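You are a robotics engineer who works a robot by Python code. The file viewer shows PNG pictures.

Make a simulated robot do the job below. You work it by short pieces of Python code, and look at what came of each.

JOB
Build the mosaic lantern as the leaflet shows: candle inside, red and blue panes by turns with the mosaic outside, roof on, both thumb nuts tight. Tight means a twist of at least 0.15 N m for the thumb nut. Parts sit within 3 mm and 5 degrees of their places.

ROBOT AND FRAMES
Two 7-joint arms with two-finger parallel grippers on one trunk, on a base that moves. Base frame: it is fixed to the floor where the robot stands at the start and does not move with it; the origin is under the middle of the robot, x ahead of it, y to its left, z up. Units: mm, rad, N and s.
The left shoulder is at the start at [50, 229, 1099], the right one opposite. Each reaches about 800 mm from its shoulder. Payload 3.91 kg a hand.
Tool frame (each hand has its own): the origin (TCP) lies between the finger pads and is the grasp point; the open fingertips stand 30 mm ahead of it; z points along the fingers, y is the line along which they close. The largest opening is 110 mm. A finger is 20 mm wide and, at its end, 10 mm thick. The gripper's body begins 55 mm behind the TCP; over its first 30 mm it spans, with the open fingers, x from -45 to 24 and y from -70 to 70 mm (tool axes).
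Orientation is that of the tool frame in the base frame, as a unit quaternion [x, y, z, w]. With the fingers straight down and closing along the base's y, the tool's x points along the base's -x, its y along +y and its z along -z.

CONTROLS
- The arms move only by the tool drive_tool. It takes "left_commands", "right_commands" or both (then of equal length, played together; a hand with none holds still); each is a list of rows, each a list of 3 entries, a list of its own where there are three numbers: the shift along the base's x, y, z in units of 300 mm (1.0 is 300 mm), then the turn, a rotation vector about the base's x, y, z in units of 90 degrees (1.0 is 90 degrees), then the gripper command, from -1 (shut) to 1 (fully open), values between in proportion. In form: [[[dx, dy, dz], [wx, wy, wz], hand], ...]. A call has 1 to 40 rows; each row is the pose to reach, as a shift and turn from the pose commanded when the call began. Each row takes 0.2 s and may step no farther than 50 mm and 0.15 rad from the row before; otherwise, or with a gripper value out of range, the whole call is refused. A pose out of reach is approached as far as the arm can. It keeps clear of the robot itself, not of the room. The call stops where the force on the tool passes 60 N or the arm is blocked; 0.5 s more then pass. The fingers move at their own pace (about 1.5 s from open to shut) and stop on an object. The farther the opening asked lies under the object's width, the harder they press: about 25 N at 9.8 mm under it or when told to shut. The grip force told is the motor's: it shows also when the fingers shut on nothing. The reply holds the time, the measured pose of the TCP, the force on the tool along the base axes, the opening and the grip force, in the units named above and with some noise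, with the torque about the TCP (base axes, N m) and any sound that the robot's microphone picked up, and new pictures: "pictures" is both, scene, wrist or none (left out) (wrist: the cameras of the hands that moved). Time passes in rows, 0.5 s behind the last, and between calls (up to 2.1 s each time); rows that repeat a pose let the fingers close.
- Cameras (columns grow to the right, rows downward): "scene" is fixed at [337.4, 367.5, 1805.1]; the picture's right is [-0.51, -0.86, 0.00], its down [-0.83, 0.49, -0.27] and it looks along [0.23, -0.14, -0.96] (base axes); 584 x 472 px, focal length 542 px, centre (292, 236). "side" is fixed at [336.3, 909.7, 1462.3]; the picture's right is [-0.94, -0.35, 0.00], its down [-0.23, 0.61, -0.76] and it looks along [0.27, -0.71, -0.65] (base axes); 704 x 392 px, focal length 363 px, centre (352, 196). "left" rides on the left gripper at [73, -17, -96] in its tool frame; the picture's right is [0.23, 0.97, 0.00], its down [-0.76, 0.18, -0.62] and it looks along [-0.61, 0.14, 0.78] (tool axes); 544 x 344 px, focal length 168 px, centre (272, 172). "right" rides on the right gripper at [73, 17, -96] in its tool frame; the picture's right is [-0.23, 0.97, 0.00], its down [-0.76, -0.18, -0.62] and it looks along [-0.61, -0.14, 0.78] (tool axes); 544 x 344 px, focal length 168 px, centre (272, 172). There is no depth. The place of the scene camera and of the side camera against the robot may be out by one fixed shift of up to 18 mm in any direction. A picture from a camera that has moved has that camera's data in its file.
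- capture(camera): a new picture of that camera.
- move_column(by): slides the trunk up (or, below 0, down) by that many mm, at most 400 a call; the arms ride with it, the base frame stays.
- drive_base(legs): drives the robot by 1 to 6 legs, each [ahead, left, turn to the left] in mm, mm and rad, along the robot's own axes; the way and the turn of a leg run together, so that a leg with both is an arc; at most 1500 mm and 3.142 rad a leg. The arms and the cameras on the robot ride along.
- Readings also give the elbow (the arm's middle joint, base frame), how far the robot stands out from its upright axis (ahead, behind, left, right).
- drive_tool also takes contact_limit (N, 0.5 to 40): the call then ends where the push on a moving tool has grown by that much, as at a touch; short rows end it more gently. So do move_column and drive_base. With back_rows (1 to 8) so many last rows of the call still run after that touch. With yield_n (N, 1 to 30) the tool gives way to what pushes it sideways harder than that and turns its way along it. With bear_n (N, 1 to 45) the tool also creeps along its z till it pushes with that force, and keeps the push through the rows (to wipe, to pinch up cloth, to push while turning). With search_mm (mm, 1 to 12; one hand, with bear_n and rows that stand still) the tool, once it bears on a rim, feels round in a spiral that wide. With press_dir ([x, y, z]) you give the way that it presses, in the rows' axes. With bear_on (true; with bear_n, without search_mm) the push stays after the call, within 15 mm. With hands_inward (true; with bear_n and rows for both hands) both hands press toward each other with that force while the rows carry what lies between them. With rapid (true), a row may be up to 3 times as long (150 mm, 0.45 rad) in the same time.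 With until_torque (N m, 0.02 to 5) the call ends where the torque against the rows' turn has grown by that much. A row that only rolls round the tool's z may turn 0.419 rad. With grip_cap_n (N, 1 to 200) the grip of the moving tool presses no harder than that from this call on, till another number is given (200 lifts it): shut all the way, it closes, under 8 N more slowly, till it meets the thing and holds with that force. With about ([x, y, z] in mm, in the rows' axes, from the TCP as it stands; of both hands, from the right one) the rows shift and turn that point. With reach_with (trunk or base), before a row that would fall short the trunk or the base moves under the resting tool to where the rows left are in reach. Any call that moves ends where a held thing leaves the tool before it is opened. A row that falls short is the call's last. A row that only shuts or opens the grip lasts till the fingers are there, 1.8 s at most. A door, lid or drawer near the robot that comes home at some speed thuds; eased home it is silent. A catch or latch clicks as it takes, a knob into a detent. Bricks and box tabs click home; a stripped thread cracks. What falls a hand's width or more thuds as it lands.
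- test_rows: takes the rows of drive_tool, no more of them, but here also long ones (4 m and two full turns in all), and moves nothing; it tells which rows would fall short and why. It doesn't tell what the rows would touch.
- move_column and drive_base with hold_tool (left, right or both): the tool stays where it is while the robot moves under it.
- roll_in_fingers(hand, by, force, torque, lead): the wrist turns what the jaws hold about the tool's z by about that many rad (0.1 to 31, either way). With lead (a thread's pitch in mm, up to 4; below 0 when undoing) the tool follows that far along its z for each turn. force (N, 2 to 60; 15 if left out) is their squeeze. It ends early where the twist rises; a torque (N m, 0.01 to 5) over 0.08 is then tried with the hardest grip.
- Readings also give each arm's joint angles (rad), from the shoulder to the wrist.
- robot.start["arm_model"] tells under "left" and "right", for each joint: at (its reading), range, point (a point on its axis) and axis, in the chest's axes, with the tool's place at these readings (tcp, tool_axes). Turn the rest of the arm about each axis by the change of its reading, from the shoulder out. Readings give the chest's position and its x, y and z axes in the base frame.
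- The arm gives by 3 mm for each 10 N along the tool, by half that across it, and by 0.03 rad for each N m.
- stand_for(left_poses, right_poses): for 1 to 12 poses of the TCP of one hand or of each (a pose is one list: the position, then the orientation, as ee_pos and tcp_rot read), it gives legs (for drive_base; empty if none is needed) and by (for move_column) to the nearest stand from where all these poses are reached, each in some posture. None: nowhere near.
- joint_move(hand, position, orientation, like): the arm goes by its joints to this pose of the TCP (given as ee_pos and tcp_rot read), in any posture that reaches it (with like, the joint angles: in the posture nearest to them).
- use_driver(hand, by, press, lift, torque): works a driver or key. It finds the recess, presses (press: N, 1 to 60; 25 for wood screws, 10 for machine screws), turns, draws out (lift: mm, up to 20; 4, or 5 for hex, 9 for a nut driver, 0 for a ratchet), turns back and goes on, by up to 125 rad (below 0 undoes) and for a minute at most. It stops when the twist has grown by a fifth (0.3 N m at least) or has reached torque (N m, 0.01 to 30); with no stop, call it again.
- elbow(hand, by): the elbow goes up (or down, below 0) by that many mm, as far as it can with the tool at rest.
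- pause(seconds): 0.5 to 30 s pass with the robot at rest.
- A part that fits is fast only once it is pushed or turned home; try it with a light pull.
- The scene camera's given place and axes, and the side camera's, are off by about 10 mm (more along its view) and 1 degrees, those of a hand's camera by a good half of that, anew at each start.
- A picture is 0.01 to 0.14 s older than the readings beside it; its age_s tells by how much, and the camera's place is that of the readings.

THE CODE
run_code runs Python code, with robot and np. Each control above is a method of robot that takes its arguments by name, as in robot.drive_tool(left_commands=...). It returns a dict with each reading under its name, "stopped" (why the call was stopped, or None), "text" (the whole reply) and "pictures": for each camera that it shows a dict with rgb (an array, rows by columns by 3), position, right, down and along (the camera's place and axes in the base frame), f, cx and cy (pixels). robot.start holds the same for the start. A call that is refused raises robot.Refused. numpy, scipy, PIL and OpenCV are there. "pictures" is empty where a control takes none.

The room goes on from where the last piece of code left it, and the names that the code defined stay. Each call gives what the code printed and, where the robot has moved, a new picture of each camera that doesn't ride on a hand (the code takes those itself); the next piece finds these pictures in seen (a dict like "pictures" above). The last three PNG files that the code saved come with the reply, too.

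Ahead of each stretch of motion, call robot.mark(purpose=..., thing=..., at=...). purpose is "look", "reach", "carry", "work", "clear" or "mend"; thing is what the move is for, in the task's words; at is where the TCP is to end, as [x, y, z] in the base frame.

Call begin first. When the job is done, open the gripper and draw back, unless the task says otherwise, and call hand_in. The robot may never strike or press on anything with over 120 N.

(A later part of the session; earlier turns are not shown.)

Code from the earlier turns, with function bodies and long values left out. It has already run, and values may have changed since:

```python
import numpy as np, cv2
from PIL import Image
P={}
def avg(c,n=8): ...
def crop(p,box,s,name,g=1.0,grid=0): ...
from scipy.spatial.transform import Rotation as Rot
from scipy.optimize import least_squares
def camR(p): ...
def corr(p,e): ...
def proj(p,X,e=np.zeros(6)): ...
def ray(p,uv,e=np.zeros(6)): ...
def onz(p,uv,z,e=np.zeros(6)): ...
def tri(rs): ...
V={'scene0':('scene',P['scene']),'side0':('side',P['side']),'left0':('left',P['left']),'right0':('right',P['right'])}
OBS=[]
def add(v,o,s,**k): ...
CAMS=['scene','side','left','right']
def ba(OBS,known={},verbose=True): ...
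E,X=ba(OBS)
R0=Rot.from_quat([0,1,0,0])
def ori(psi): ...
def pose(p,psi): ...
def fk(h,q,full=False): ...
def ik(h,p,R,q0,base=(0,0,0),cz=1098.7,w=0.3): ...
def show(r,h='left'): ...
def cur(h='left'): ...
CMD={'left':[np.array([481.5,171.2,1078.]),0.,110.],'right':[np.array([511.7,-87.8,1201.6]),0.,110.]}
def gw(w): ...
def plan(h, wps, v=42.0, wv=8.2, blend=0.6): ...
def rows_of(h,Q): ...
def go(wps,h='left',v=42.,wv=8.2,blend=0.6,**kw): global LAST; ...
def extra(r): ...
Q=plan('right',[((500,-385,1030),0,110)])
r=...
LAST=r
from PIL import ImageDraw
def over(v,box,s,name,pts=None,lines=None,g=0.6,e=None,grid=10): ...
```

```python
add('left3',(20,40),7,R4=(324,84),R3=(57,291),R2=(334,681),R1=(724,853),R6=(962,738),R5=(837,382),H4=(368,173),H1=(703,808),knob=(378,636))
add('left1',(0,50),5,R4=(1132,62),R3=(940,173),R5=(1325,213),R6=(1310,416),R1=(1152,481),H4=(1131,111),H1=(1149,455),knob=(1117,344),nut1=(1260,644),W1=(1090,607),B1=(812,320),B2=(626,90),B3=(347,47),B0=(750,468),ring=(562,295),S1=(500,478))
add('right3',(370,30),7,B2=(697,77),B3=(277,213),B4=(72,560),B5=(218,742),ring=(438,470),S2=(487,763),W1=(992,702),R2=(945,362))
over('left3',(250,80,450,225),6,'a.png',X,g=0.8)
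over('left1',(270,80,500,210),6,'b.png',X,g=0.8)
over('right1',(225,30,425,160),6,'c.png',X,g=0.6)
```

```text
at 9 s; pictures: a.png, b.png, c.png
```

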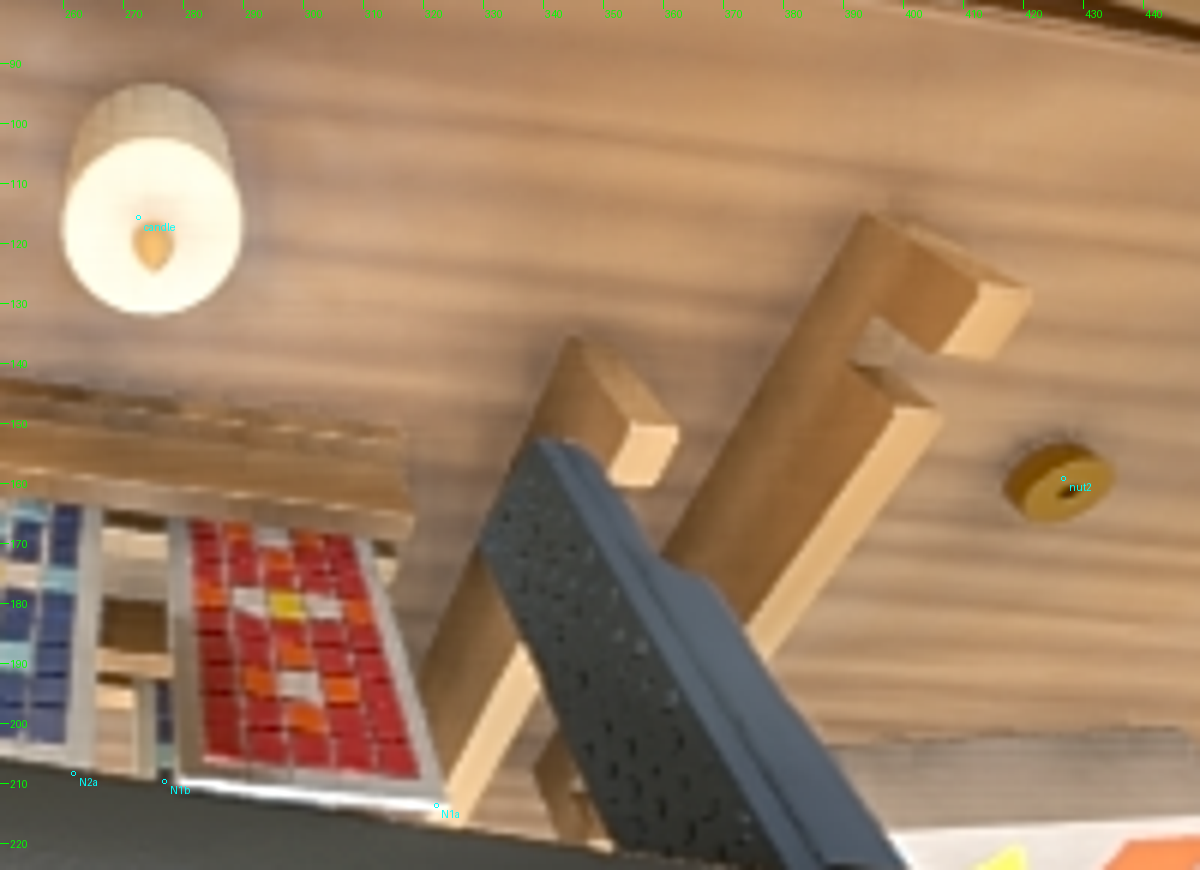

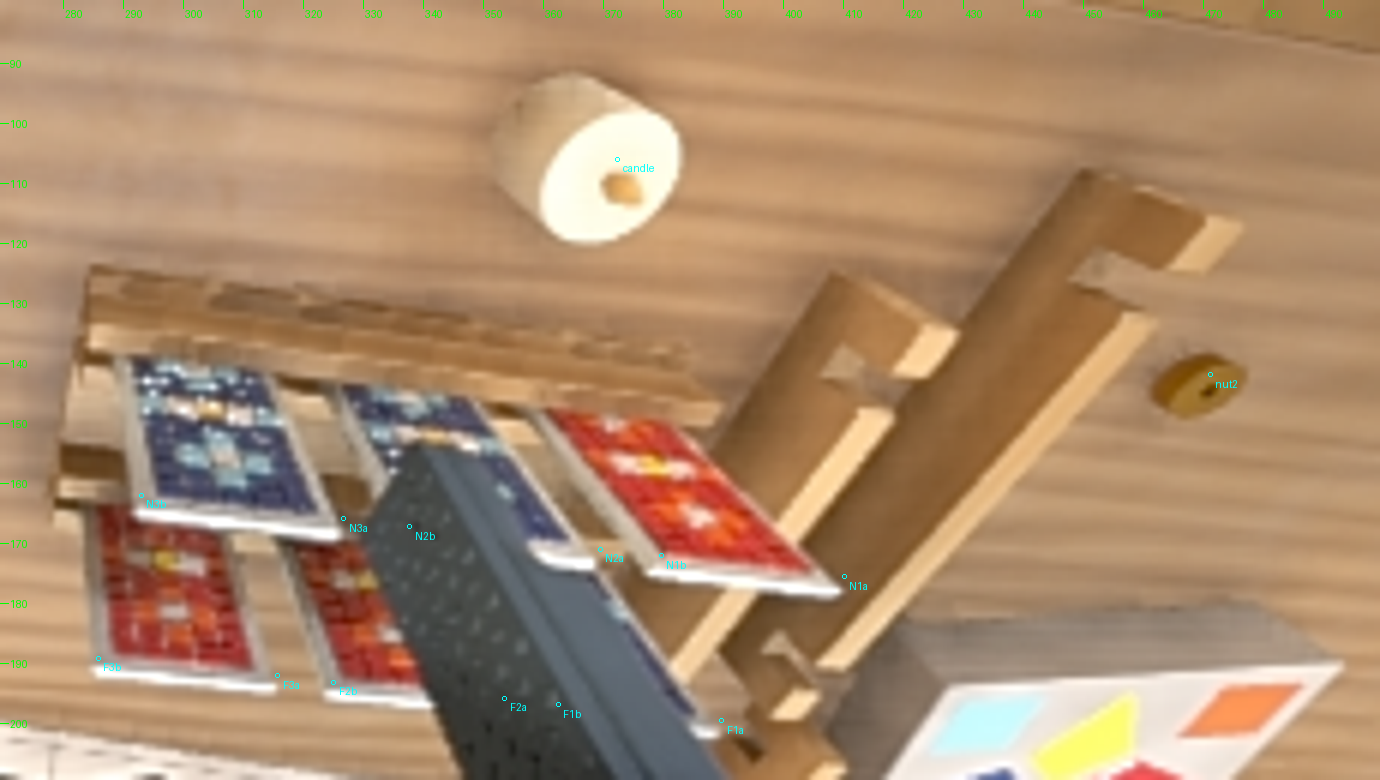

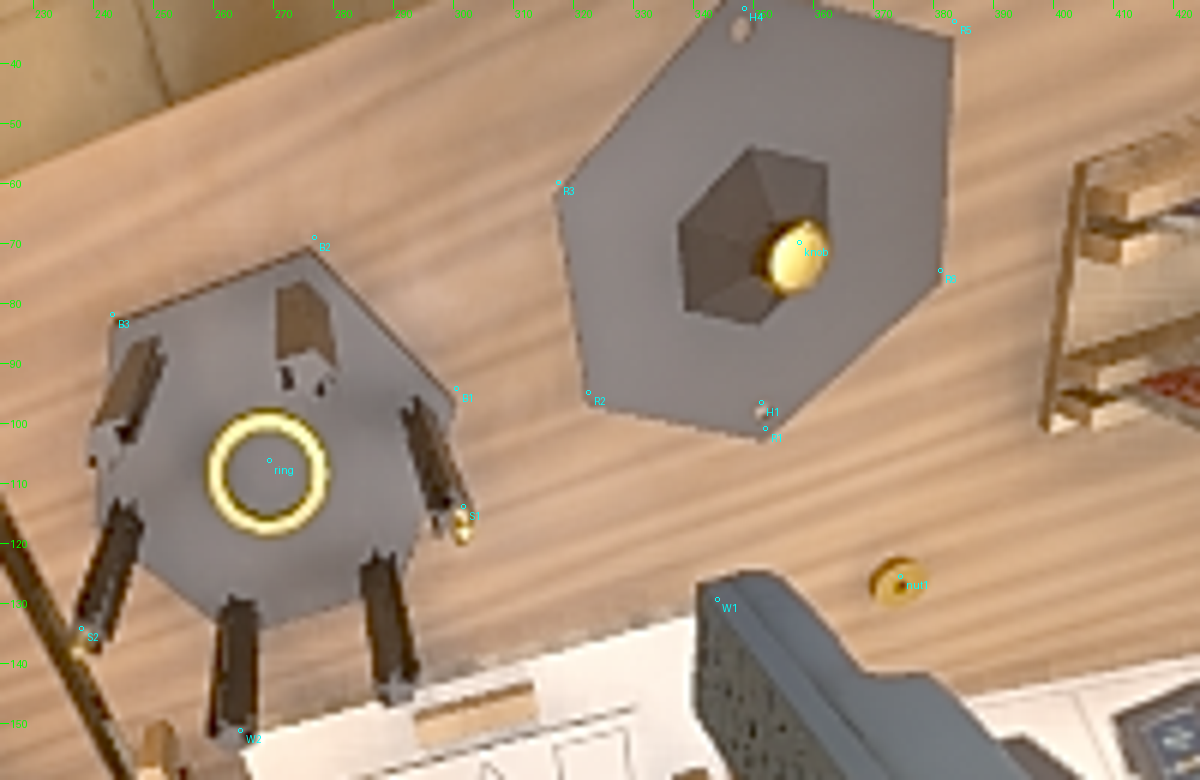

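```python
add('left3',(250,80),6,candle=(152,227),nut2=(1068,491),N1a=(449,808),N1b=(176,783))
add('left1',(270,80),6,candle=(610,177),nut2=(1208,391),N1a=(841,592),N1b=(648,572),N2a=(596,565),N3a=(340,536),N3b=(135,514),F3b=(92,671),F3a=(276,686),F2b=(327,695),F1a=(720,735))
add('right1',(225,30),6,B2=(309,250),B3=(113,324),B1=(456,402),ring=(268,473),R3=(553,198),R2=(587,406),R1=(763,440),R6=(941,284),R5=(955,38),knob=(799,258),nut1=(902,586),S1=(463,536),S2=(78,650),H4=(741,28),H1=(762,412))
DV={}
def shifted(p,d):
    q=dict(p); R=Rot.from_rotvec(d[3:]).as_matrix(); q['position']=p['position']+d[:3]
    for k in ['right','down','along']: q[k]=R@p[k]
    return q
def ba2(OBS):
    names=sorted({n for v,n,uv in OBS if sum(o[1]==n for o in OBS)>1}); ob=[o for o in OBS if o[1] in names]
    vs=sorted({o[0] for o in ob}); hv=[v for v in vs if V[v][0] in('left','right')]
    X0=np.array([tri([ray(V[v][1],uv) for v,m,uv in OBS if m==n]) for n in names])
    idx={v:([names.index(o[1]) for o in ob if o[0]==v],np.array([o[2] for o in ob if o[0]==v])) for v in vs}
    def un(x): 
        D=x[27:27+6*len(hv)].reshape(-1,6).copy(); D0=D.copy()
        for i,v in enumerate(hv):
            if v.endswith('t0'): D[i,:2]+=x[24:26]; D[i,5]+=x[26]; D[i,:3]+=np.cross([0,0,x[26]],V[v][1]['position'])
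        return x[:24].reshape(4,6),D,D0,x[27+6*len(hv):].reshape(-1,3)
    def res(x):
        E,D,D0,X=un(x); r=[]
        for v in vs:
            p=shifted(V[v][1],D[hv.index(v)]) if v in hv else V[v][1]
            r+=list(((proj(p,X[idx[v][0]],E[CAMS.index(V[v][0])])-idx[v][1])/0.35).ravel())
        for i in range(4): r+=list(E[i,:3]/(12 if i<2 else 3.5))+list(E[i,3:]/(0.012 if i<2 else 0.006))
        r+=list((D0/np.array([1.5,1.5,1.5,.003,.003,.003])).ravel())+list(x[24:27]/[8,8,.01])
        for grp in (['R1','R2','R3','R4','R5','R6'],[a+b+c for a in 'FN' for b in '123' for c in 'ab'],['nut1','nut2'],['S1','S2'],['B0','B1','B2','B3'],['H1','H4']):
            z=np.array([X[names.index(n),2] for n in grp]); r+=list((z-z.mean())/0.3)
        return np.array(r)
    s=least_squares(res,np.r_[np.zeros(27+6*len(hv)),X0.ravel()],loss='soft_l1',f_scale=2,x_scale='jac')
    E,D,D0,X=un(s.x); E=dict(zip(CAMS,E)); X=dict(zip(names,X)); DV=dict(zip(hv,D)); print(s.x[24:27],s.cost)
    for c in E: print(c,E[c][:3],np.degrees(E[c][3:]))
    for c in DV: print(c,DV[c][:3],np.degrees(DV[c][3:]))
    for n in X: print(n,X[n],[ (v,np.round(np.linalg.norm(proj(shifted(V[v][1],DV.get(v,np.zeros(6))),X[n],E[V[v][0]])-uv),1).item()) for v,m,uv in ob if m==n])
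    return E,X,DV
E,X,DV=ba2(OBS)
```

```text
[0.93 0.26 0.  ] 108.10781983979702
scene [ -6.37 -12.25 -12.12] [ 0.11 -0.26 -0.75]
side [-21.67  -5.98 -15.28] [-0.56  0.33 -0.03]
left [-1.96 -0.05 -2.03] [0.18 0.02 0.06]
right [ 0.74 -3.84  2.18] [-0.42  0.01 -0.19]
left0 [0.63 0.68 1.5 ] [ 0.06 -0.03  0.  ]
left1 [-0.69  0.23 -1.22] [-0.03  0.07 -0.06]
left3 [ 0.77 -1.02  0.06] [-0.03  0.01  0.06]
right0 [ 1.18 -0.01  1.48] [-0.   -0.01  0.02]
right1 [-0.81  0.21 -1.65] [ 0.04 -0.04  0.01]
right3 [ 0.32  0.32 -0.58] [-0.09 -0.03  0.03]
B0 [638.35 -62.05 794.74] [('scene0', 0.7), ('left1', 0.9)]
B1 [565.17 -27.21 794.58] [('scene0', 0.2), ('right0', 0.6), ('left0', 1.1), ('left1', 0.2), ('right1', 0.1)]
B2 [499.09 -73.95 794.58] [('scene0', 0.4), ('right0', 0.3), ('left0', 0.1), ('left1', 0.1), ('right3', 0.2), ('right1', 0.5)]
B3 [ 506.08 -156.33  794.84] [('scene0', 0.4), ('right0', 0.3), ('left0', 0.7), ('left1', 0.0), ('right3', 0.2), ('right1', 0.5)]
F1a [597.59 426.87 899.59] [('side0', 0.6), ('scene0', 0.1), ('right0', 0.2), ('left1', 0.3)]
F1b [602.67 371.69 899.4 ] [('side0', 0.4), ('scene0', 0.4), ('right0', 0.3)]
F2a [603.8  353.75 899.46] [('side0', 0.1), ('scene0', 0.2), ('right0', 0.1)]
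F2b [608.95 298.14 899.43] [('side0', 0.2), ('scene0', 0.2), ('right0', 0.6), ('left1', 0.3)]
F3a [609.84 280.78 899.38] [('side0', 0.1), ('scene0', 0.4), ('left1', 0.5)]
F3b [615.23 224.38 899.37] [('side0', 0.1), ('scene0', 0.1), ('left1', 0.2)]
H1 [602.7  100.04 781.78] [('scene0', 0.7), ('right0', 0.2), ('left0', 0.3), ('left3', 0.1), ('left1', 0.3), ('right1', 0.2)]
H4 [469.14  84.77 781.72] [('scene0', 1.2), ('right0', 0.0), ('left3', 0.2), ('left1', 0.8), ('right1', 0.2)]
N1a [537.37 421.49 899.48] [('side0', 0.4), ('scene0', 0.3), ('right0', 0.5), ('left3', 0.1), ('left1', 0.3)]
N1b [542.67 365.59 899.29] [('side0', 0.3), ('scene0', 0.3), ('right0', 0.3), ('left3', 0.1), ('left1', 0.8)]
N2a [543.98 348.32 899.51] [('side0', 0.4), ('scene0', 0.2), ('right0', 0.4), ('left1', 0.2)]
N2b [548.63 293.34 899.55] [('side0', 0.1), ('scene0', 0.4), ('right0', 0.5)]
N3a [550.34 274.97 899.41] [('side0', 0.4), ('scene0', 0.3), ('right0', 0.5), ('left1', 0.2)]
N3b [555.3  219.04 899.46] [('side0', 0.2), ('scene0', 0.2), ('left1', 0.3)]
R1 [615.07 102.09 781.89] [('scene0', 0.1), ('right0', 0.4), ('side0', 0.4), ('left0', 0.1), ('left3', 0.6), ('left1', 0.3), ('right1', 0.3)]
R2 [583.02  28.57 781.88] [('scene0', 0.4), ('right0', 0.4), ('side0', 0.9), ('left3', 0.4), ('right3', 0.1), ('right1', 0.3)]
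R3 [504.1   19.12 781.84] [('scene0', 0.3), ('right0', 0.5), ('side0', 0.1), ('left0', 0.1), ('left3', 0.5), ('left1', 0.7), ('right1', 0.4)]
R4 [455.89  84.19 781.81] [('scene0', 0.2), ('right0', 0.1), ('side0', 0.2), ('left0', 0.1), ('left3', 0.1), ('left1', 0.1)]
R5 [487.76 157.19 781.56] [('scene0', 0.2), ('right0', 0.4), ('side0', 0.6), ('left0', 0.5), ('left3', 0.0), ('left1', 0.4), ('right1', 0.4)]
R6 [567.71 165.98 781.69] [('scene0', 0.1), ('right0', 0.4), ('left0', 0.2), ('left3', 0.4), ('left1', 0.2), ('right1', 0.2)]
S1 [566.16 -42.94 921.03] [('scene0', 0.8), ('right0', 0.8), ('side0', 1.3), ('left0', 0.4), ('left1', 0.5), ('right1', 1.0)]
S2 [ 578.15 -175.33  920.92] [('scene0', 0.4), ('right0', 0.4), ('side0', 0.3), ('right3', 0.1), ('right1', 0.2)]
W1 [683.12  79.41 797.59] [('scene0', 0.2), ('right0', 0.1), ('side0', 0.2), ('left1', 0.8), ('right3', 0.2)]
W2 [ 701.36 -154.86  800.13] [('scene0', 0.1), ('right0', 0.1), ('side0', 0.2)]
candle [463.49 342.39 819.11] [('side0', 0.5), ('scene0', 0.2), ('right0', 0.3), ('left0', 0.6), ('left3', 0.2), ('left1', 0.0)]
knob [535.82  93.05 825.45] [('scene0', 0.3), ('right0', 0.3), ('side0', 0.4), ('left3', 0.6), ('left1', 0.2), ('right1', 0.3)]
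nut1 [694.18 164.95 790.53] [('right0', 0.2), ('side0', 0.4), ('scene0', 0.3), ('left1', 0.4), ('right1', 0.3)]
nut2 [488.18 619.29 790.52] [('scene0', 0.3), ('side0', 0.0), ('left0', 0.3), ('left3', 0.3), ('left1', 0.1)]
ring [ 571.94 -108.6   805.61] [('scene0', 0.3), ('right0', 0.7), ('side0', 0.2), ('left0', 0.1), ('left1', 0.5), ('right3', 0.2), ('right1', 0.1)]
at 9 s; pictures: none, as the robot has not moved
```

```python
def cam(v):
    c,p=V[v]; p=shifted(p,DV.get(v,np.zeros(6))); C,R=corr(p,E[c]); q=dict(p); q.update(position=C,right=R[:,0],down=R[:,1],along=R[:,2]); return q
def zat(p,uv,xy):
    c,d=ray(p,uv); t=(xy[:2]-c[:2])@d[:2]/(d[:2]@d[:2]); return c+t*d
for v,o,s,b,t in [('right3',(370,30),7,(302,252),(756,338)),('right3',(370,30),7,(272,302),(693,417)),('left1',(0,50),5,(612,115),(268,192)),('left1',(0,50),5,(646,154),(322,248))]:
    B=onz(cam(v),np.array(o)+np.array(b)/s,794.7); print(B,zat(cam(v),np.array(o)+np.array(t)/s,B),np.linalg.norm(B[:2]-X['ring'][:2]))
def ortho(v,ctr,z,half,s,g=0.6,ang=0,lines=None,ticks=10):
    # up in the picture = direction ang (deg); left = ang+90
    p=cam(v) if isinstance(v,str) else v; hx,hy=(half,half) if np.isscalar(half) else half
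    a=np.radians(ang); up=np.array([np.cos(a),np.sin(a)]); rt=np.array([np.sin(a),-np.cos(a)])
    U,W=np.meshgrid((np.arange(int(2*hx*s))+.5)/s-hx,hy-(np.arange(int(2*hy*s))+.5)/s)
    XY=np.array(ctr[:2])+U[...,None]*rt+W[...,None]*up
    uv=proj(p,np.concatenate([XY,np.full(U.shape+(1,),z)],-1))-0.5
    im=cv2.remap((255*(p['rgb']/255.)**g).astype(np.uint8),uv[...,0].astype(np.float32),uv[...,1].astype(np.float32),cv2.INTER_CUBIC)
    im=Image.fromarray(im); d=ImageDraw.Draw(im)
    for k in range(-int(hx//ticks),int(hx//ticks)+1): x=(hx+k*ticks)*s; d.line([(x,0),(x,6)],fill=(0,255,0)); d.text((x+2,6),str(k*ticks),fill=(0,255,0))
    for k in range(-int(hy//ticks),int(hy//ticks)+1): y=(hy-k*ticks)*s; d.line([(0,y),(6,y)],fill=(0,255,0)); d.text((8,y-5),str(k*ticks),fill=(0,255,0))
    for L in lines or []:
        L=np.array(L)[:,:2]-np.array(ctr[:2]); d.line([((hx+q@rt)*s,(hy-q@up)*s) for q in L],fill=(0,255,255))
    return np.array(im)
def circ(c,r,z,n=48):
    a=np.linspace(0,2*np.pi,n+1); return np.stack([c[0]+r*np.cos(a),c[1]+r*np.sin(a),np.full(n+1,z)],1)
def save(a,n): Image.fromarray(a).save(n)
save(np.vstack([np.hstack([ortho(v,X['ring'],X['ring'][2],30,6,lines=[circ(X['ring'],19,0),circ(X['ring'],25,0)]) for v in ['left1','right1','right3','scene0']]),
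np.hstack([ortho(v,X['candle'],X['candle'][2],30,6,g=1,lines=[circ(X['candle'],19,0)]) for v in ['left1','left3','side0','scene0']])]),'a.png')
```

```text
[ 515.48 -148.55  794.7 ] [ 514.37 -148.1   906.  ] 69.16282717213569
[ 525.09 -152.63  794.7 ] [ 525.26 -152.71  906.5 ] 64.28924854842569
[507.84 -80.37 794.7 ] [507.7  -80.43 906.58] 70.03906136164514
[517.92 -72.72 794.7 ] [517.83 -72.77 908.46] 64.84135118803592
at 9 s; pictures: a.png
```

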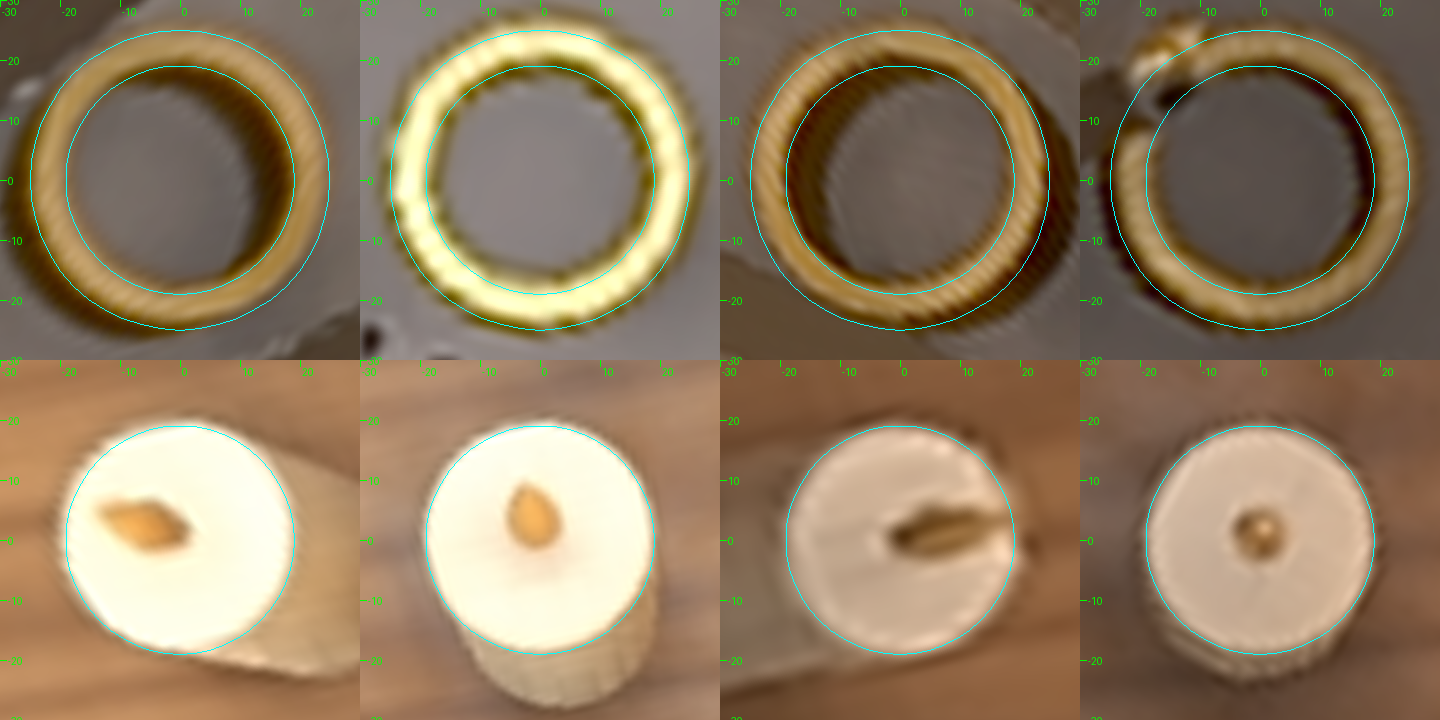

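```python
NV=[10]
def snap(c='left',n=6):
    NV[0]+=1; v=c+'_'+str(NV[0]); p=avg(c,n); V[v]=(c,p)
    if c in CMD: p['cmd']=[np.array(CMD[c][0]),CMD[c][1],CMD[c][2]]; p['ee']=np.array(LAST[c+'_ee_pos']); p['rot']=np.array(LAST[c+'_tcp_rot'])
    print('view',v); return v
robot.mark(purpose='reach',thing='candle',at=[463,343.5,838])
go([((463,343.5,880),0,70),((463,343.5,838),0,54)],v=25)
v=snap(); 
over(v,(170,90,390,230),5,'a.png',lines=[circ(X['candle'],19,819)],g=1)
```

```text
t 10.5 stop None | pos [462.5, 342.9, 837.2] rot [ 0.11  0.11 -0.11] F [-0.4, -0.3, 0.4] T [0.02, -0.01, 0.01] w 53.8 g 0.2 q [0.77, 1.625, -1.258, 2.044, 1.372, -1.122, 0.473]
  >> left joints allow a turn about the tool's z of: [3.491, -2.443]
view left_11
at 10 s; pictures: scene, side, a.png
```

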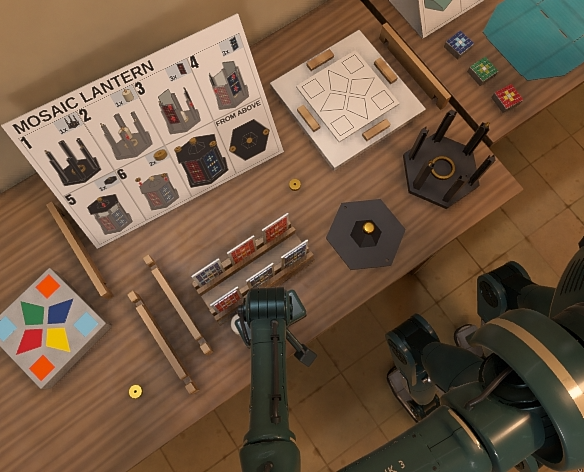

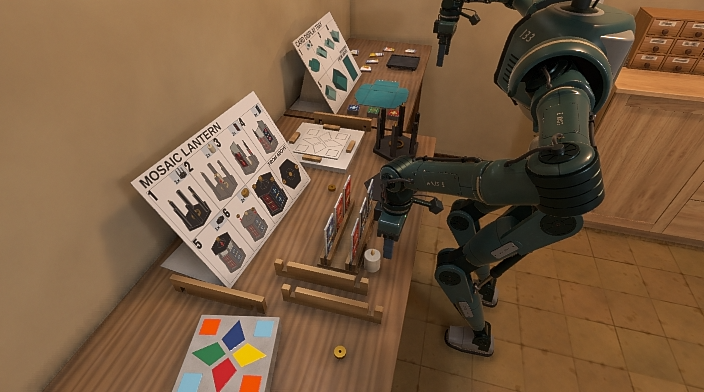

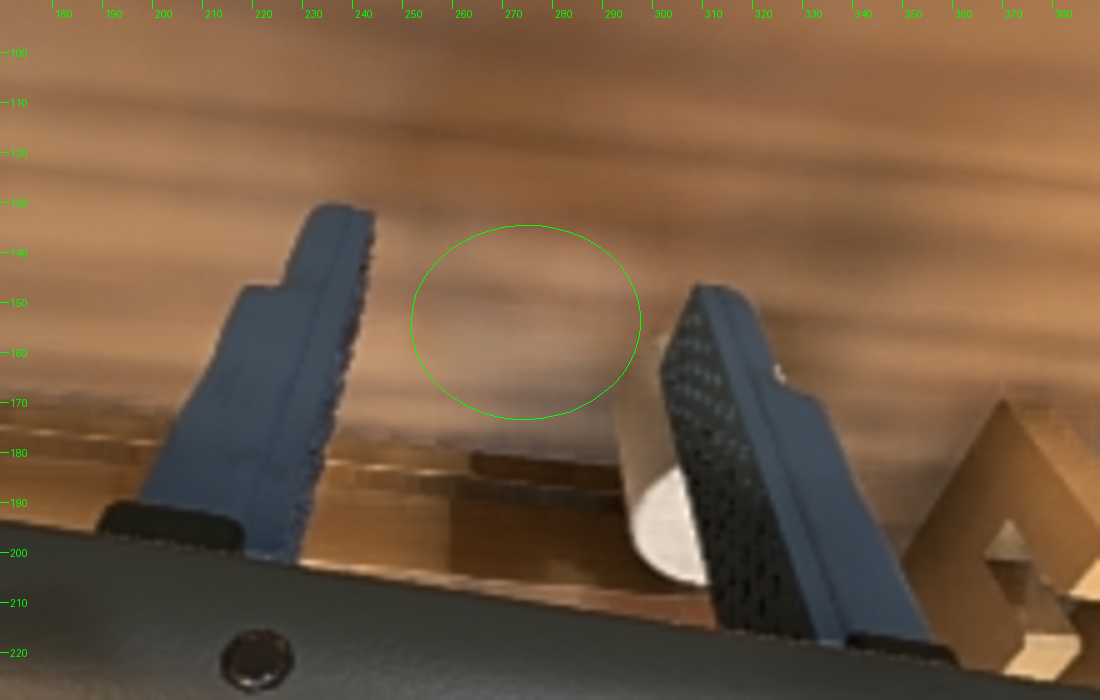

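```python
print(LAST['text'])
vs=snap('side'); vc=snap('scene')
a=crop(V[vs][1],(310,160,430,290),5,'a.png',0.8,10); b=crop(P['side'],(310,160,430,290),5,'a.png',0.8,10); save(np.hstack([a,b]),'a.png')
a=crop(V[vc][1],(180,230,300,360),5,'b.png',0.8,10); b=crop(P['scene'],(180,230,300,360),5,'b.png',0.8,10); save(np.hstack([a,b]),'b.png')
d1=np.abs(V[vc][1]['rgb'].astype(int)-P['scene']['rgb']).clip(0,80)*3; d2=np.abs(V[vs][1]['rgb'].astype(int)-P['side']['rgb']).clip(0,80)*3
save(np.hstack([d1,np.pad(d2,((0,80),(0,0),(0,0)))]).astype(np.uint8),'c.png')
```

```text
t: 10.5
left_ee_pos: [462.5, 342.9, 837.2]
left_tcp_rot: [-0.001, 1.0, -0.001, -0.001]
left_wrist_force: [-0.4, -0.3, 0.4]
left_wrist_torque: [0.02, -0.01, 0.01]
left_width: 53.8
left_grip_force: 0.2
left_joint angles: [0.77, 1.625, -1.258, 2.044, 1.372, -1.122, 0.473]
left_elbow: [213.4, 448.5, 1160.6]
right_ee_pos: [498.5, -383.3, 1029.6]
right_tcp_rot: [0.001, 1.0, 0.0, 0.0]
right_wrist_force: [-0.3, 0.4, -0.3]
right_wrist_torque: [0.01, 0.0, -0.02]
right_width: 109.5
right_grip_force: 0.1
right_joint angles: [1.756, 1.293, -1.543, 2.225, -1.405, 1.702, -2.197]
right_elbow: [312.5, -614.4, 1179.2]
left joints allow a turn about the tool's z of: [3.491, -2.443]
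trunk travel left (down, up): [-379.0, 124.0]
robot x, y, heading: [159.7, -92.7, -0.008]
stands out: [390.0, 295.0, 599.0, 584.0]
chest position: [158.2, -92.0, 1159.5]
chest axes: [[1.0, -0.0015, 0.0001], [0.0015, 1.0, 0.0], [-0.0001, 0.0, 1.0]]
view side_12
view scene_13
at 10 s; pictures: a.png, b.png, c.png
```

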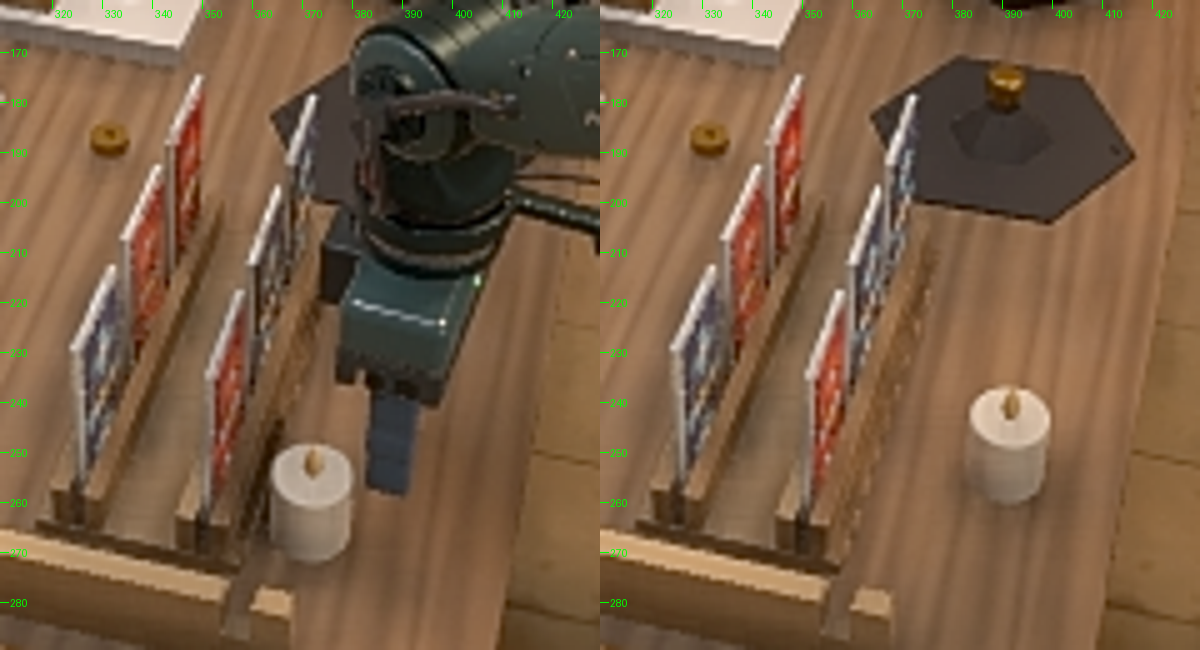

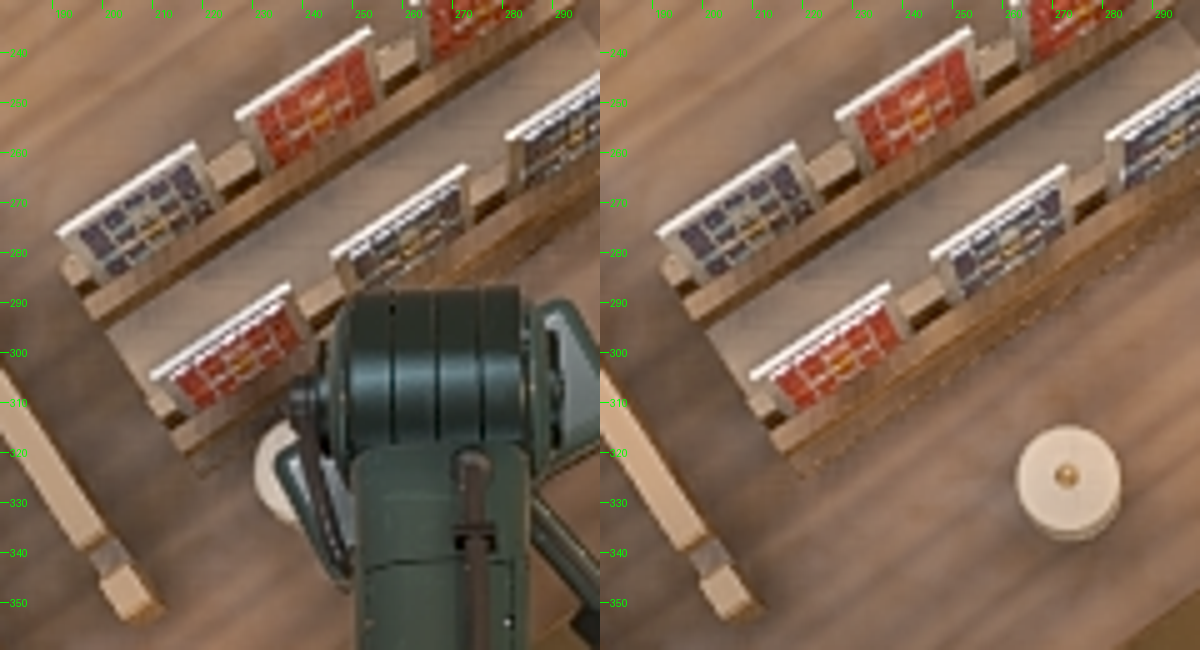

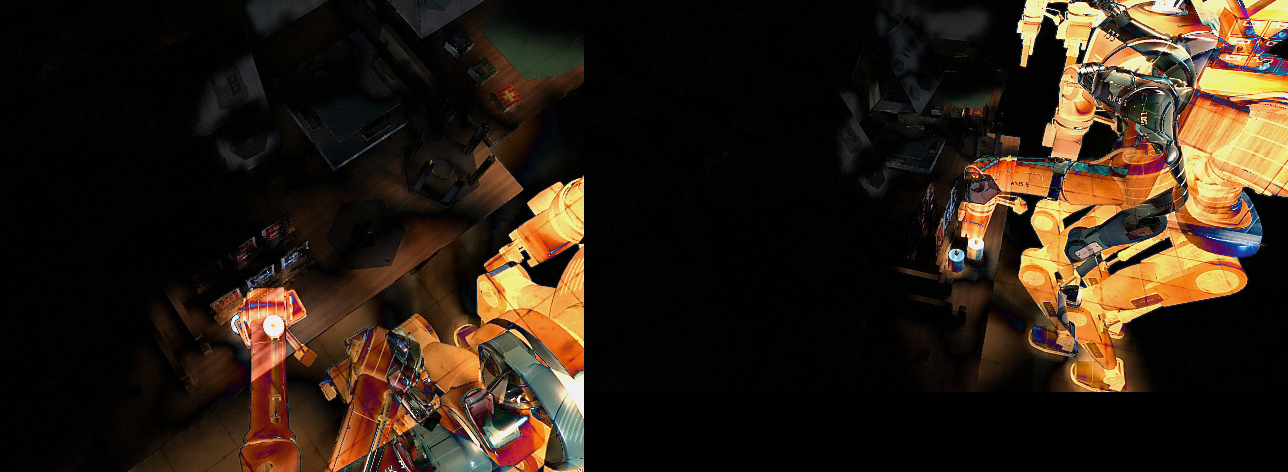

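```python
def onx(p,uv,x):
    c,d=ray(p,uv); return c+d*(x-c[0])/d[0]
c2=onz(cam(vs),np.array((310,160))+np.array((312,476))/5,819); print(c2, onz(cam('side0'),np.array((310,160))+np.array((410,420))/5,819))
print('box',onx(cam('side0'),np.array((440,0))+np.array((91,724))/5,323.5+45)-[323.5,263.5,1018.6],onx(cam(vs),np.array((310,160))+np.array((321,296))/5,462.5+45)-[462.5,343,837.5])
print('rail',onx(cam('side0'),np.array((440,0))+np.array((133,802))/5,323.5+22)-[323.5,263.5,1018.6])
save(np.hstack([ortho(v_,c2,819,35,6,g=1,lines=[circ(c2,19,0)]) for v_ in [v,vs,vc]]),'a.png')
t=np.array([462.7,343,837.5])
def fing(t,psi,w):
    R=ori(psi).as_matrix(); return [[t+R@np.array([a,s*(w/2+k),b]) for a,b in [(10,-20),(10,30),(-10,30),(-10,-20)]] for s in (-1,1) for k in (0,10)]
over(v,(170,90,390,230),5,'b.png',lines=fing(t,0,54),g=1)
over(vs,(350,190,420,280),10,'c.png',lines=fing(t,0,54)+[[t+[a,b,55] for a,b in [(45,70),(-24,70),(-24,-70),(45,-70),(45,70)]]],g=0.7)
```

```text
[496.55 393.22 819.  ] [463.05 343.85 819.  ]
box [  45.   -105.93   -9.97] [45.   13.62 61.38]
rail [ 22.   152.78 122.74]
at 10 s; pictures: a.png, b.png, c.png
```

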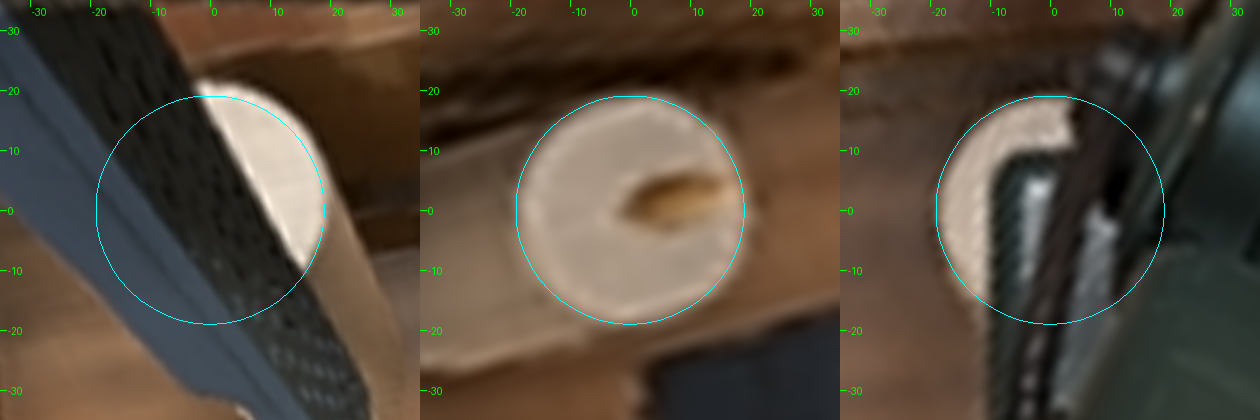

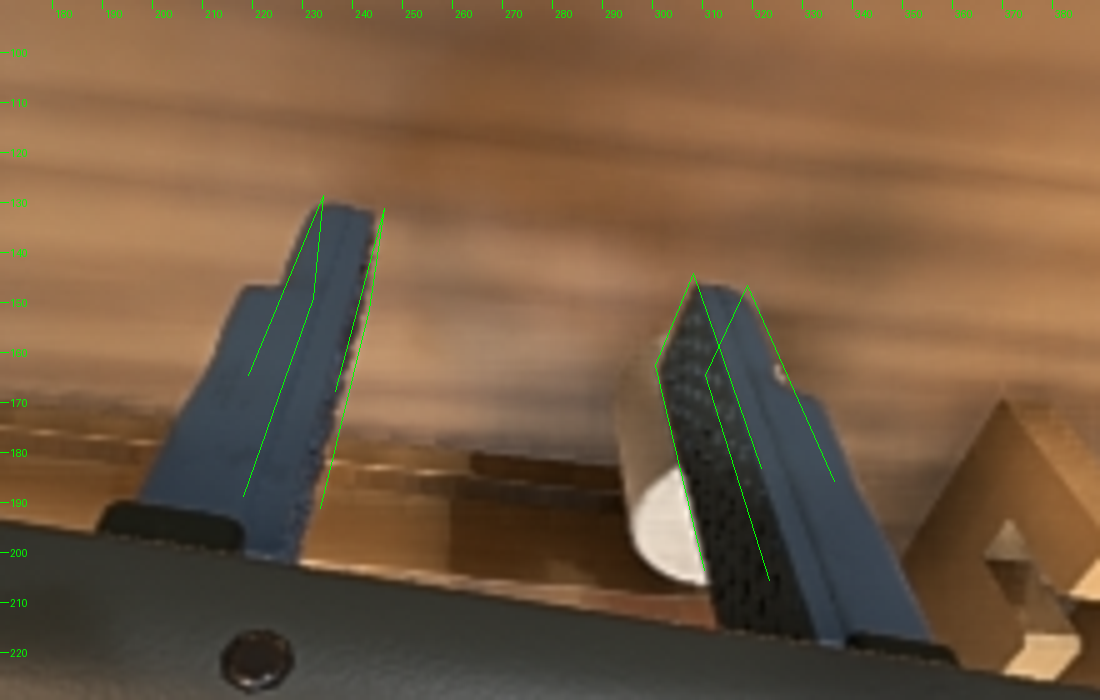

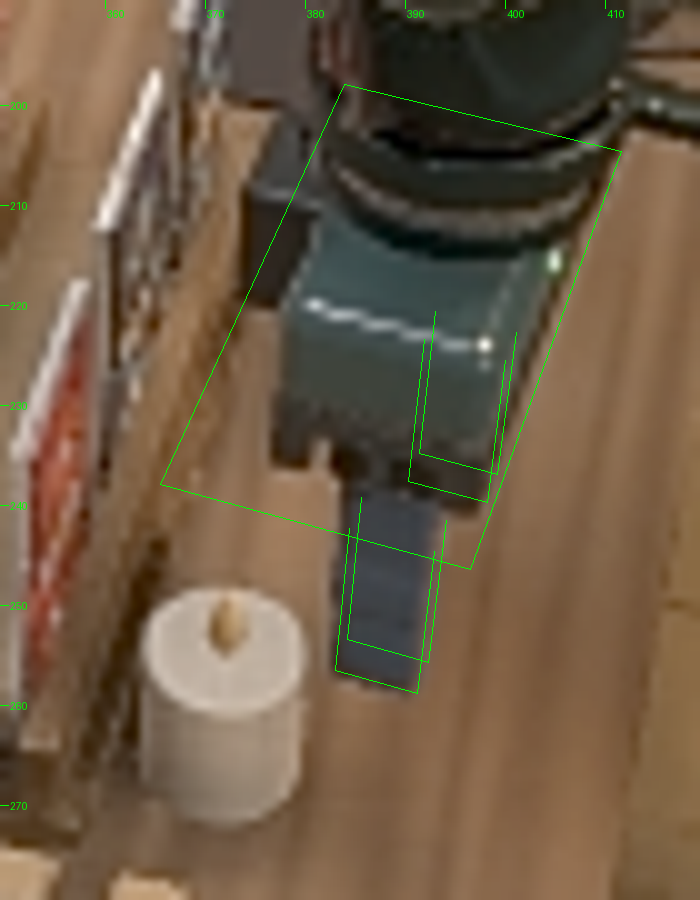

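```python
robot.mark(purpose='mend',thing='candle',at=[497,393,838])
go([((463,343.5,885),0,56),((497,393,885),5,56),((497,393,856),5,56)],v=25)
v=snap()
save(ortho(v,c2,819,45,6,g=1,lines=[circ(c2,19,0)]),'a.png')
```

```text
t 12.3 stop None | pos [498.5, 393.0, 857.7] rot [ 4.7   0.11 -0.12] F [0.5, -0.1, -0.6] T [0.02, -0.01, 0.02] w 56.7 g 0.0 q [0.799, 1.592, -1.176, 1.836, 1.485, -1.204, 0.347]
  >> left joints allow a turn about the tool's z of: [3.316, -2.618]
view left_14
at 12 s; pictures: scene, side, a.png
```

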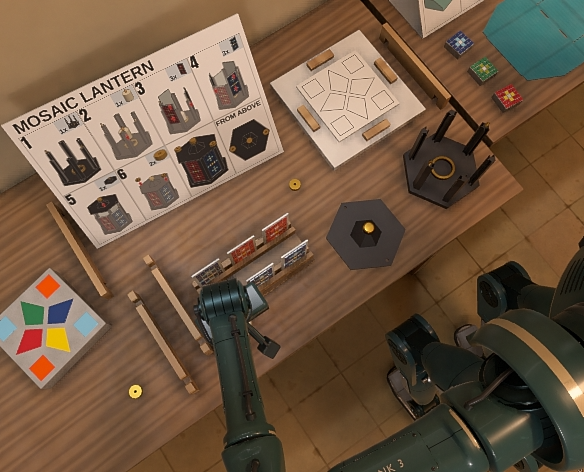

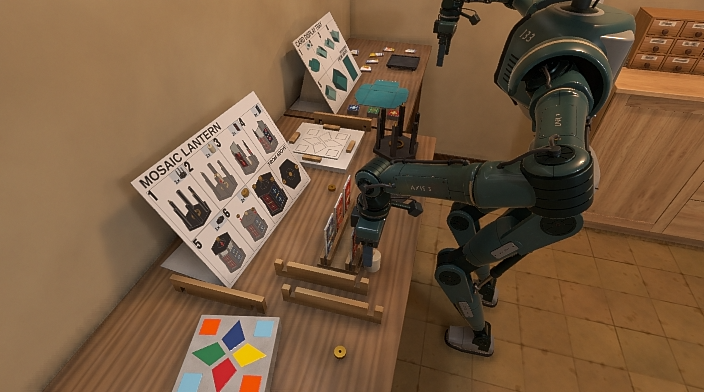

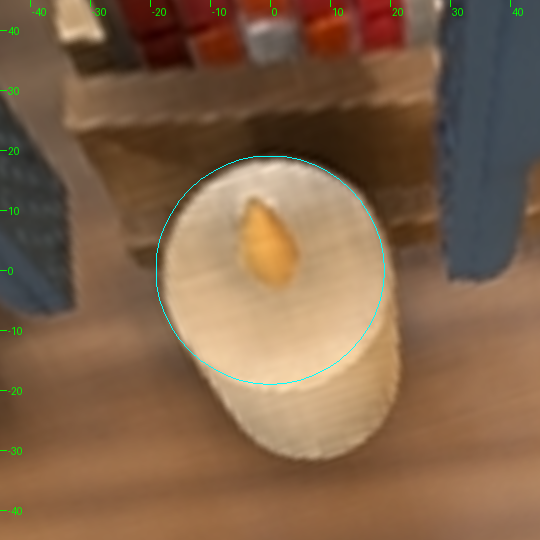

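```python
def grip(w,h='left',**kw):
    global LAST
    r=robot.drive_tool(**{h+'_commands':[[[0,0,0],[0,0,0],gw(w)]]},**kw); LAST=r; CMD[h][2]=w; show(r,h); extra(r); return r
robot.mark(purpose='reach',thing='candle',at=[495.3,392.3,837.5])
r=go([((495.3,392.3,837.5),5,50)],v=6,contact_limit=5)
if not r['stopped']:
    grip(0)
    v=snap(); t,R=cur()
    save(ortho(v,t,819,45,6,g=1,lines=[circ(t,19,0)]),'a.png')
    over(v,(170,90,390,230),5,'b.png',lines=fing(t,5,38),g=1)
```

```text
t 14.1 stop stopped in row 5 (left hand): the force on the tool changed by as much as was asked; the commanded pose now lies on the row's line, as far along as the tool got | pos [495.1, 392.8, 841.1] rot [ 4.93 -0.46  0.02] F [0.5, -0.6, 0.6] T [0.02, -0.05, -0.01] w 50.8 g 0.0 q [0.771, 1.581, -1.196, 1.827, 1.463, -1.15, 0.356]
  >> left joints allow a turn about the tool's z of: [3.316, -2.618]
  >> stopped in row 5 (left hand): the force on the tool changed by as much as was asked; the commanded pose now lies on the row's line, as far along as the tool got
at 14 s; pictures: scene, side
```

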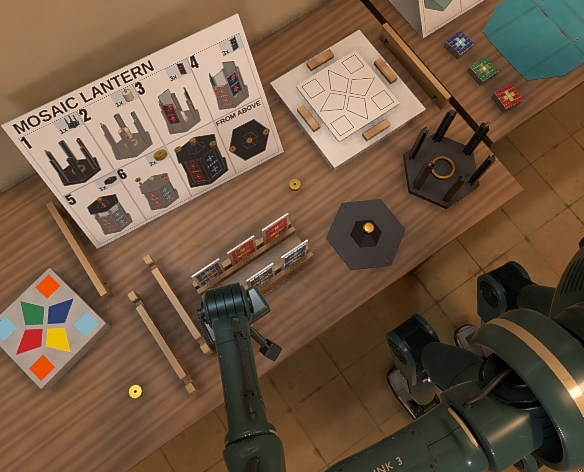

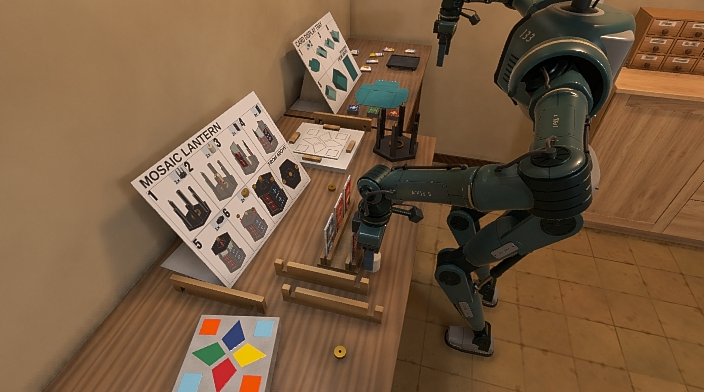

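```python
grip(0)
v=snap(); t,R=cur(); vs=snap('side')
save(ortho(v,t,819,45,6,g=1,lines=[circ(t,19,0)]),'a.png')
over(v,(170,90,390,230),5,'b.png',lines=fing(t,5,38)+[circ(t,19,779)],g=1)
over(vs,(335,200,405,290),10,'c.png',lines=fing(t,5,38),g=0.7)
```

```text
t 14.8 stop None | pos [494.8, 392.8, 841.6] rot [ 4.93  0.11 -0.  ] F [-0.4, 0.1, 2.5] T [0.08, -0.02, 0.0] w 36.4 g 25.1 q [0.773, 1.576, -1.194, 1.822, 1.466, -1.166, 0.354]
  >> left_mean force: [-0.2, 0.37, 1.8]
  >> right_mean force: [-0.33, -0.01, 0.27]
  >> left joints allow a turn about the tool's z of: [3.316, -2.618]
view left_15
view side_16
at 15 s; pictures: scene, side, a.png, b.png, c.png
```

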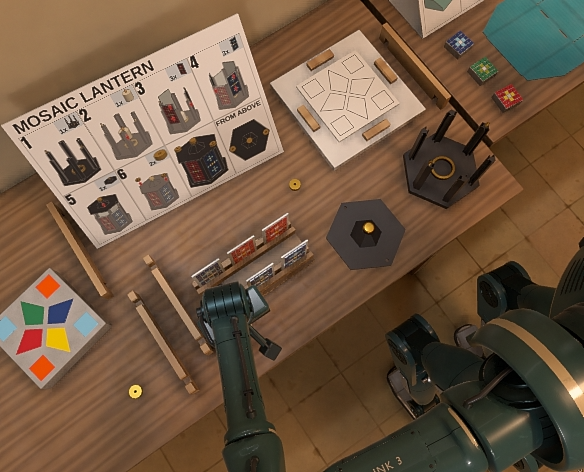

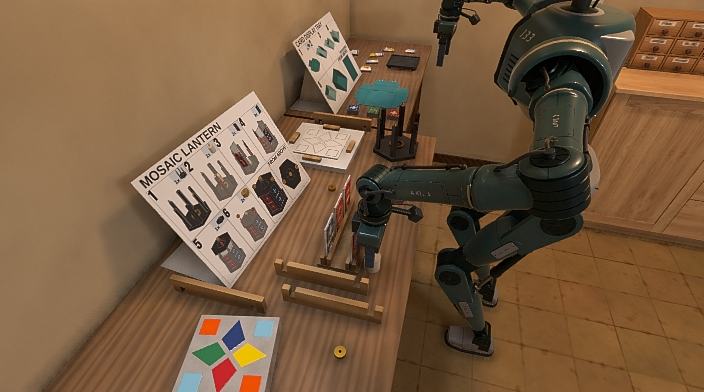

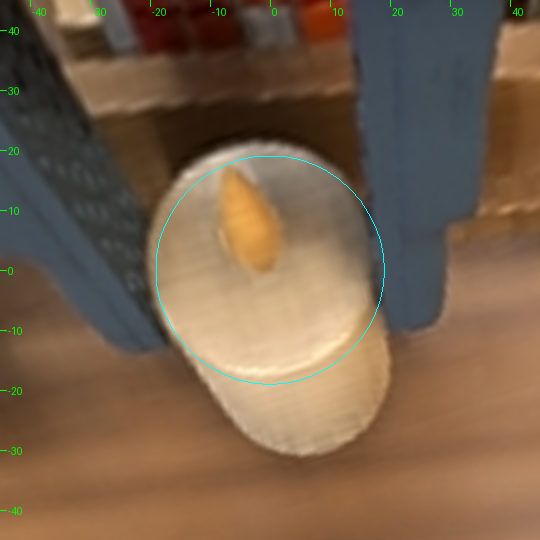

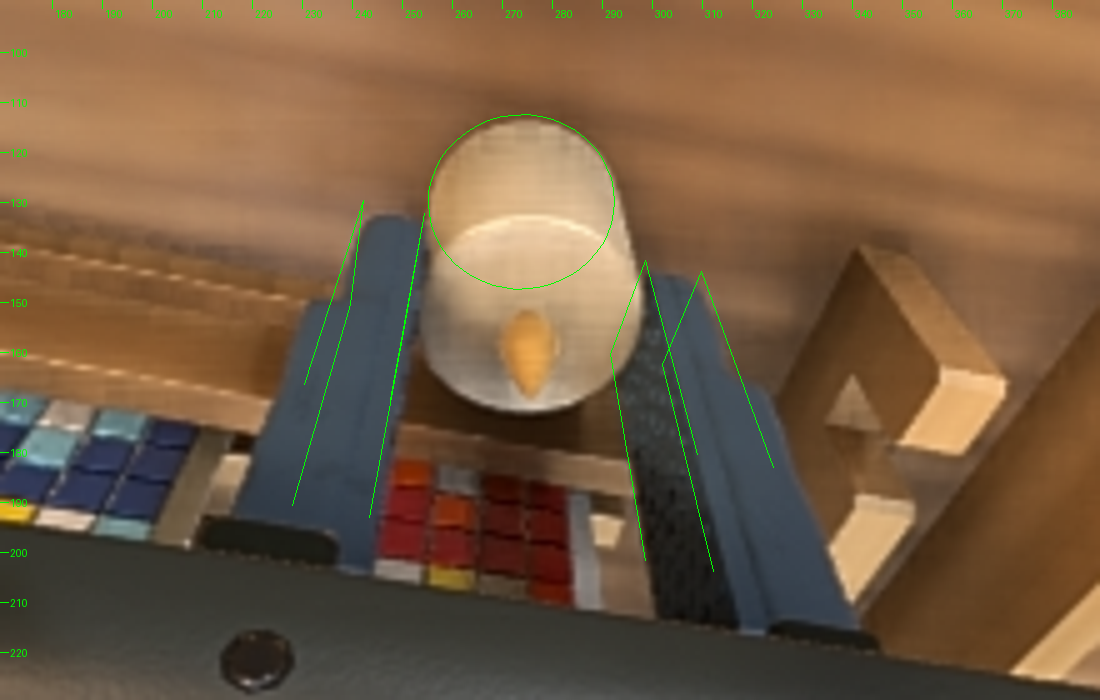

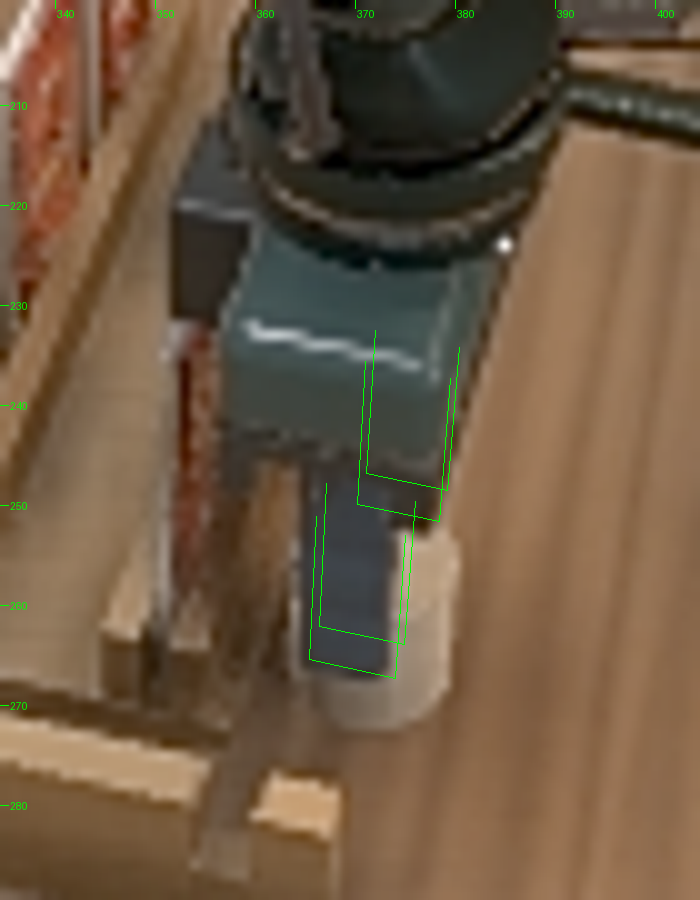

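```python
robot.mark(purpose='carry',thing='candle',at=[572,-108.6,857])
r=go([((488,392,900),5,0),((470,330,985),-10,0),((540,30,1015),-75,0),((572,-108.6,1015),-85,0),((572,-108.6,960),-85,0)],v=40)
vA=snap()
LC=np.array([572,-108.6]); LY=95.2
def hexa(c,R,a,z): return [np.r_[np.array(c[:2])+R*np.array([np.cos(np.radians(a+60*k)),np.sin(np.radians(a+60*k))]),z] for k in range(7)]
over(vA,(120,20,440,240),4,'a.png',pts={k:X[k] for k in ['S1','S2']},lines=[circ(LC,19.7,805.6),hexa(LC,81,LY,794.7),hexa(LC,70,LY,906.5)],g=0.6)
```

```text
t 19.0 stop None | pos [572.6, -110.4, 960.3] rot [-84.89  -0.01  -0.16] F [-0.9, -0.3, -0.5] T [0.0, 0.0, -0.04] w 36.4 g 25.7 q [1.445, 0.216, -1.457, 1.663, 1.456, -1.665, -0.047]
  >> left joints allow a turn about the tool's z of: [2.967, -3.142]
view left_17
at 19 s; pictures: scene, side, a.png
```

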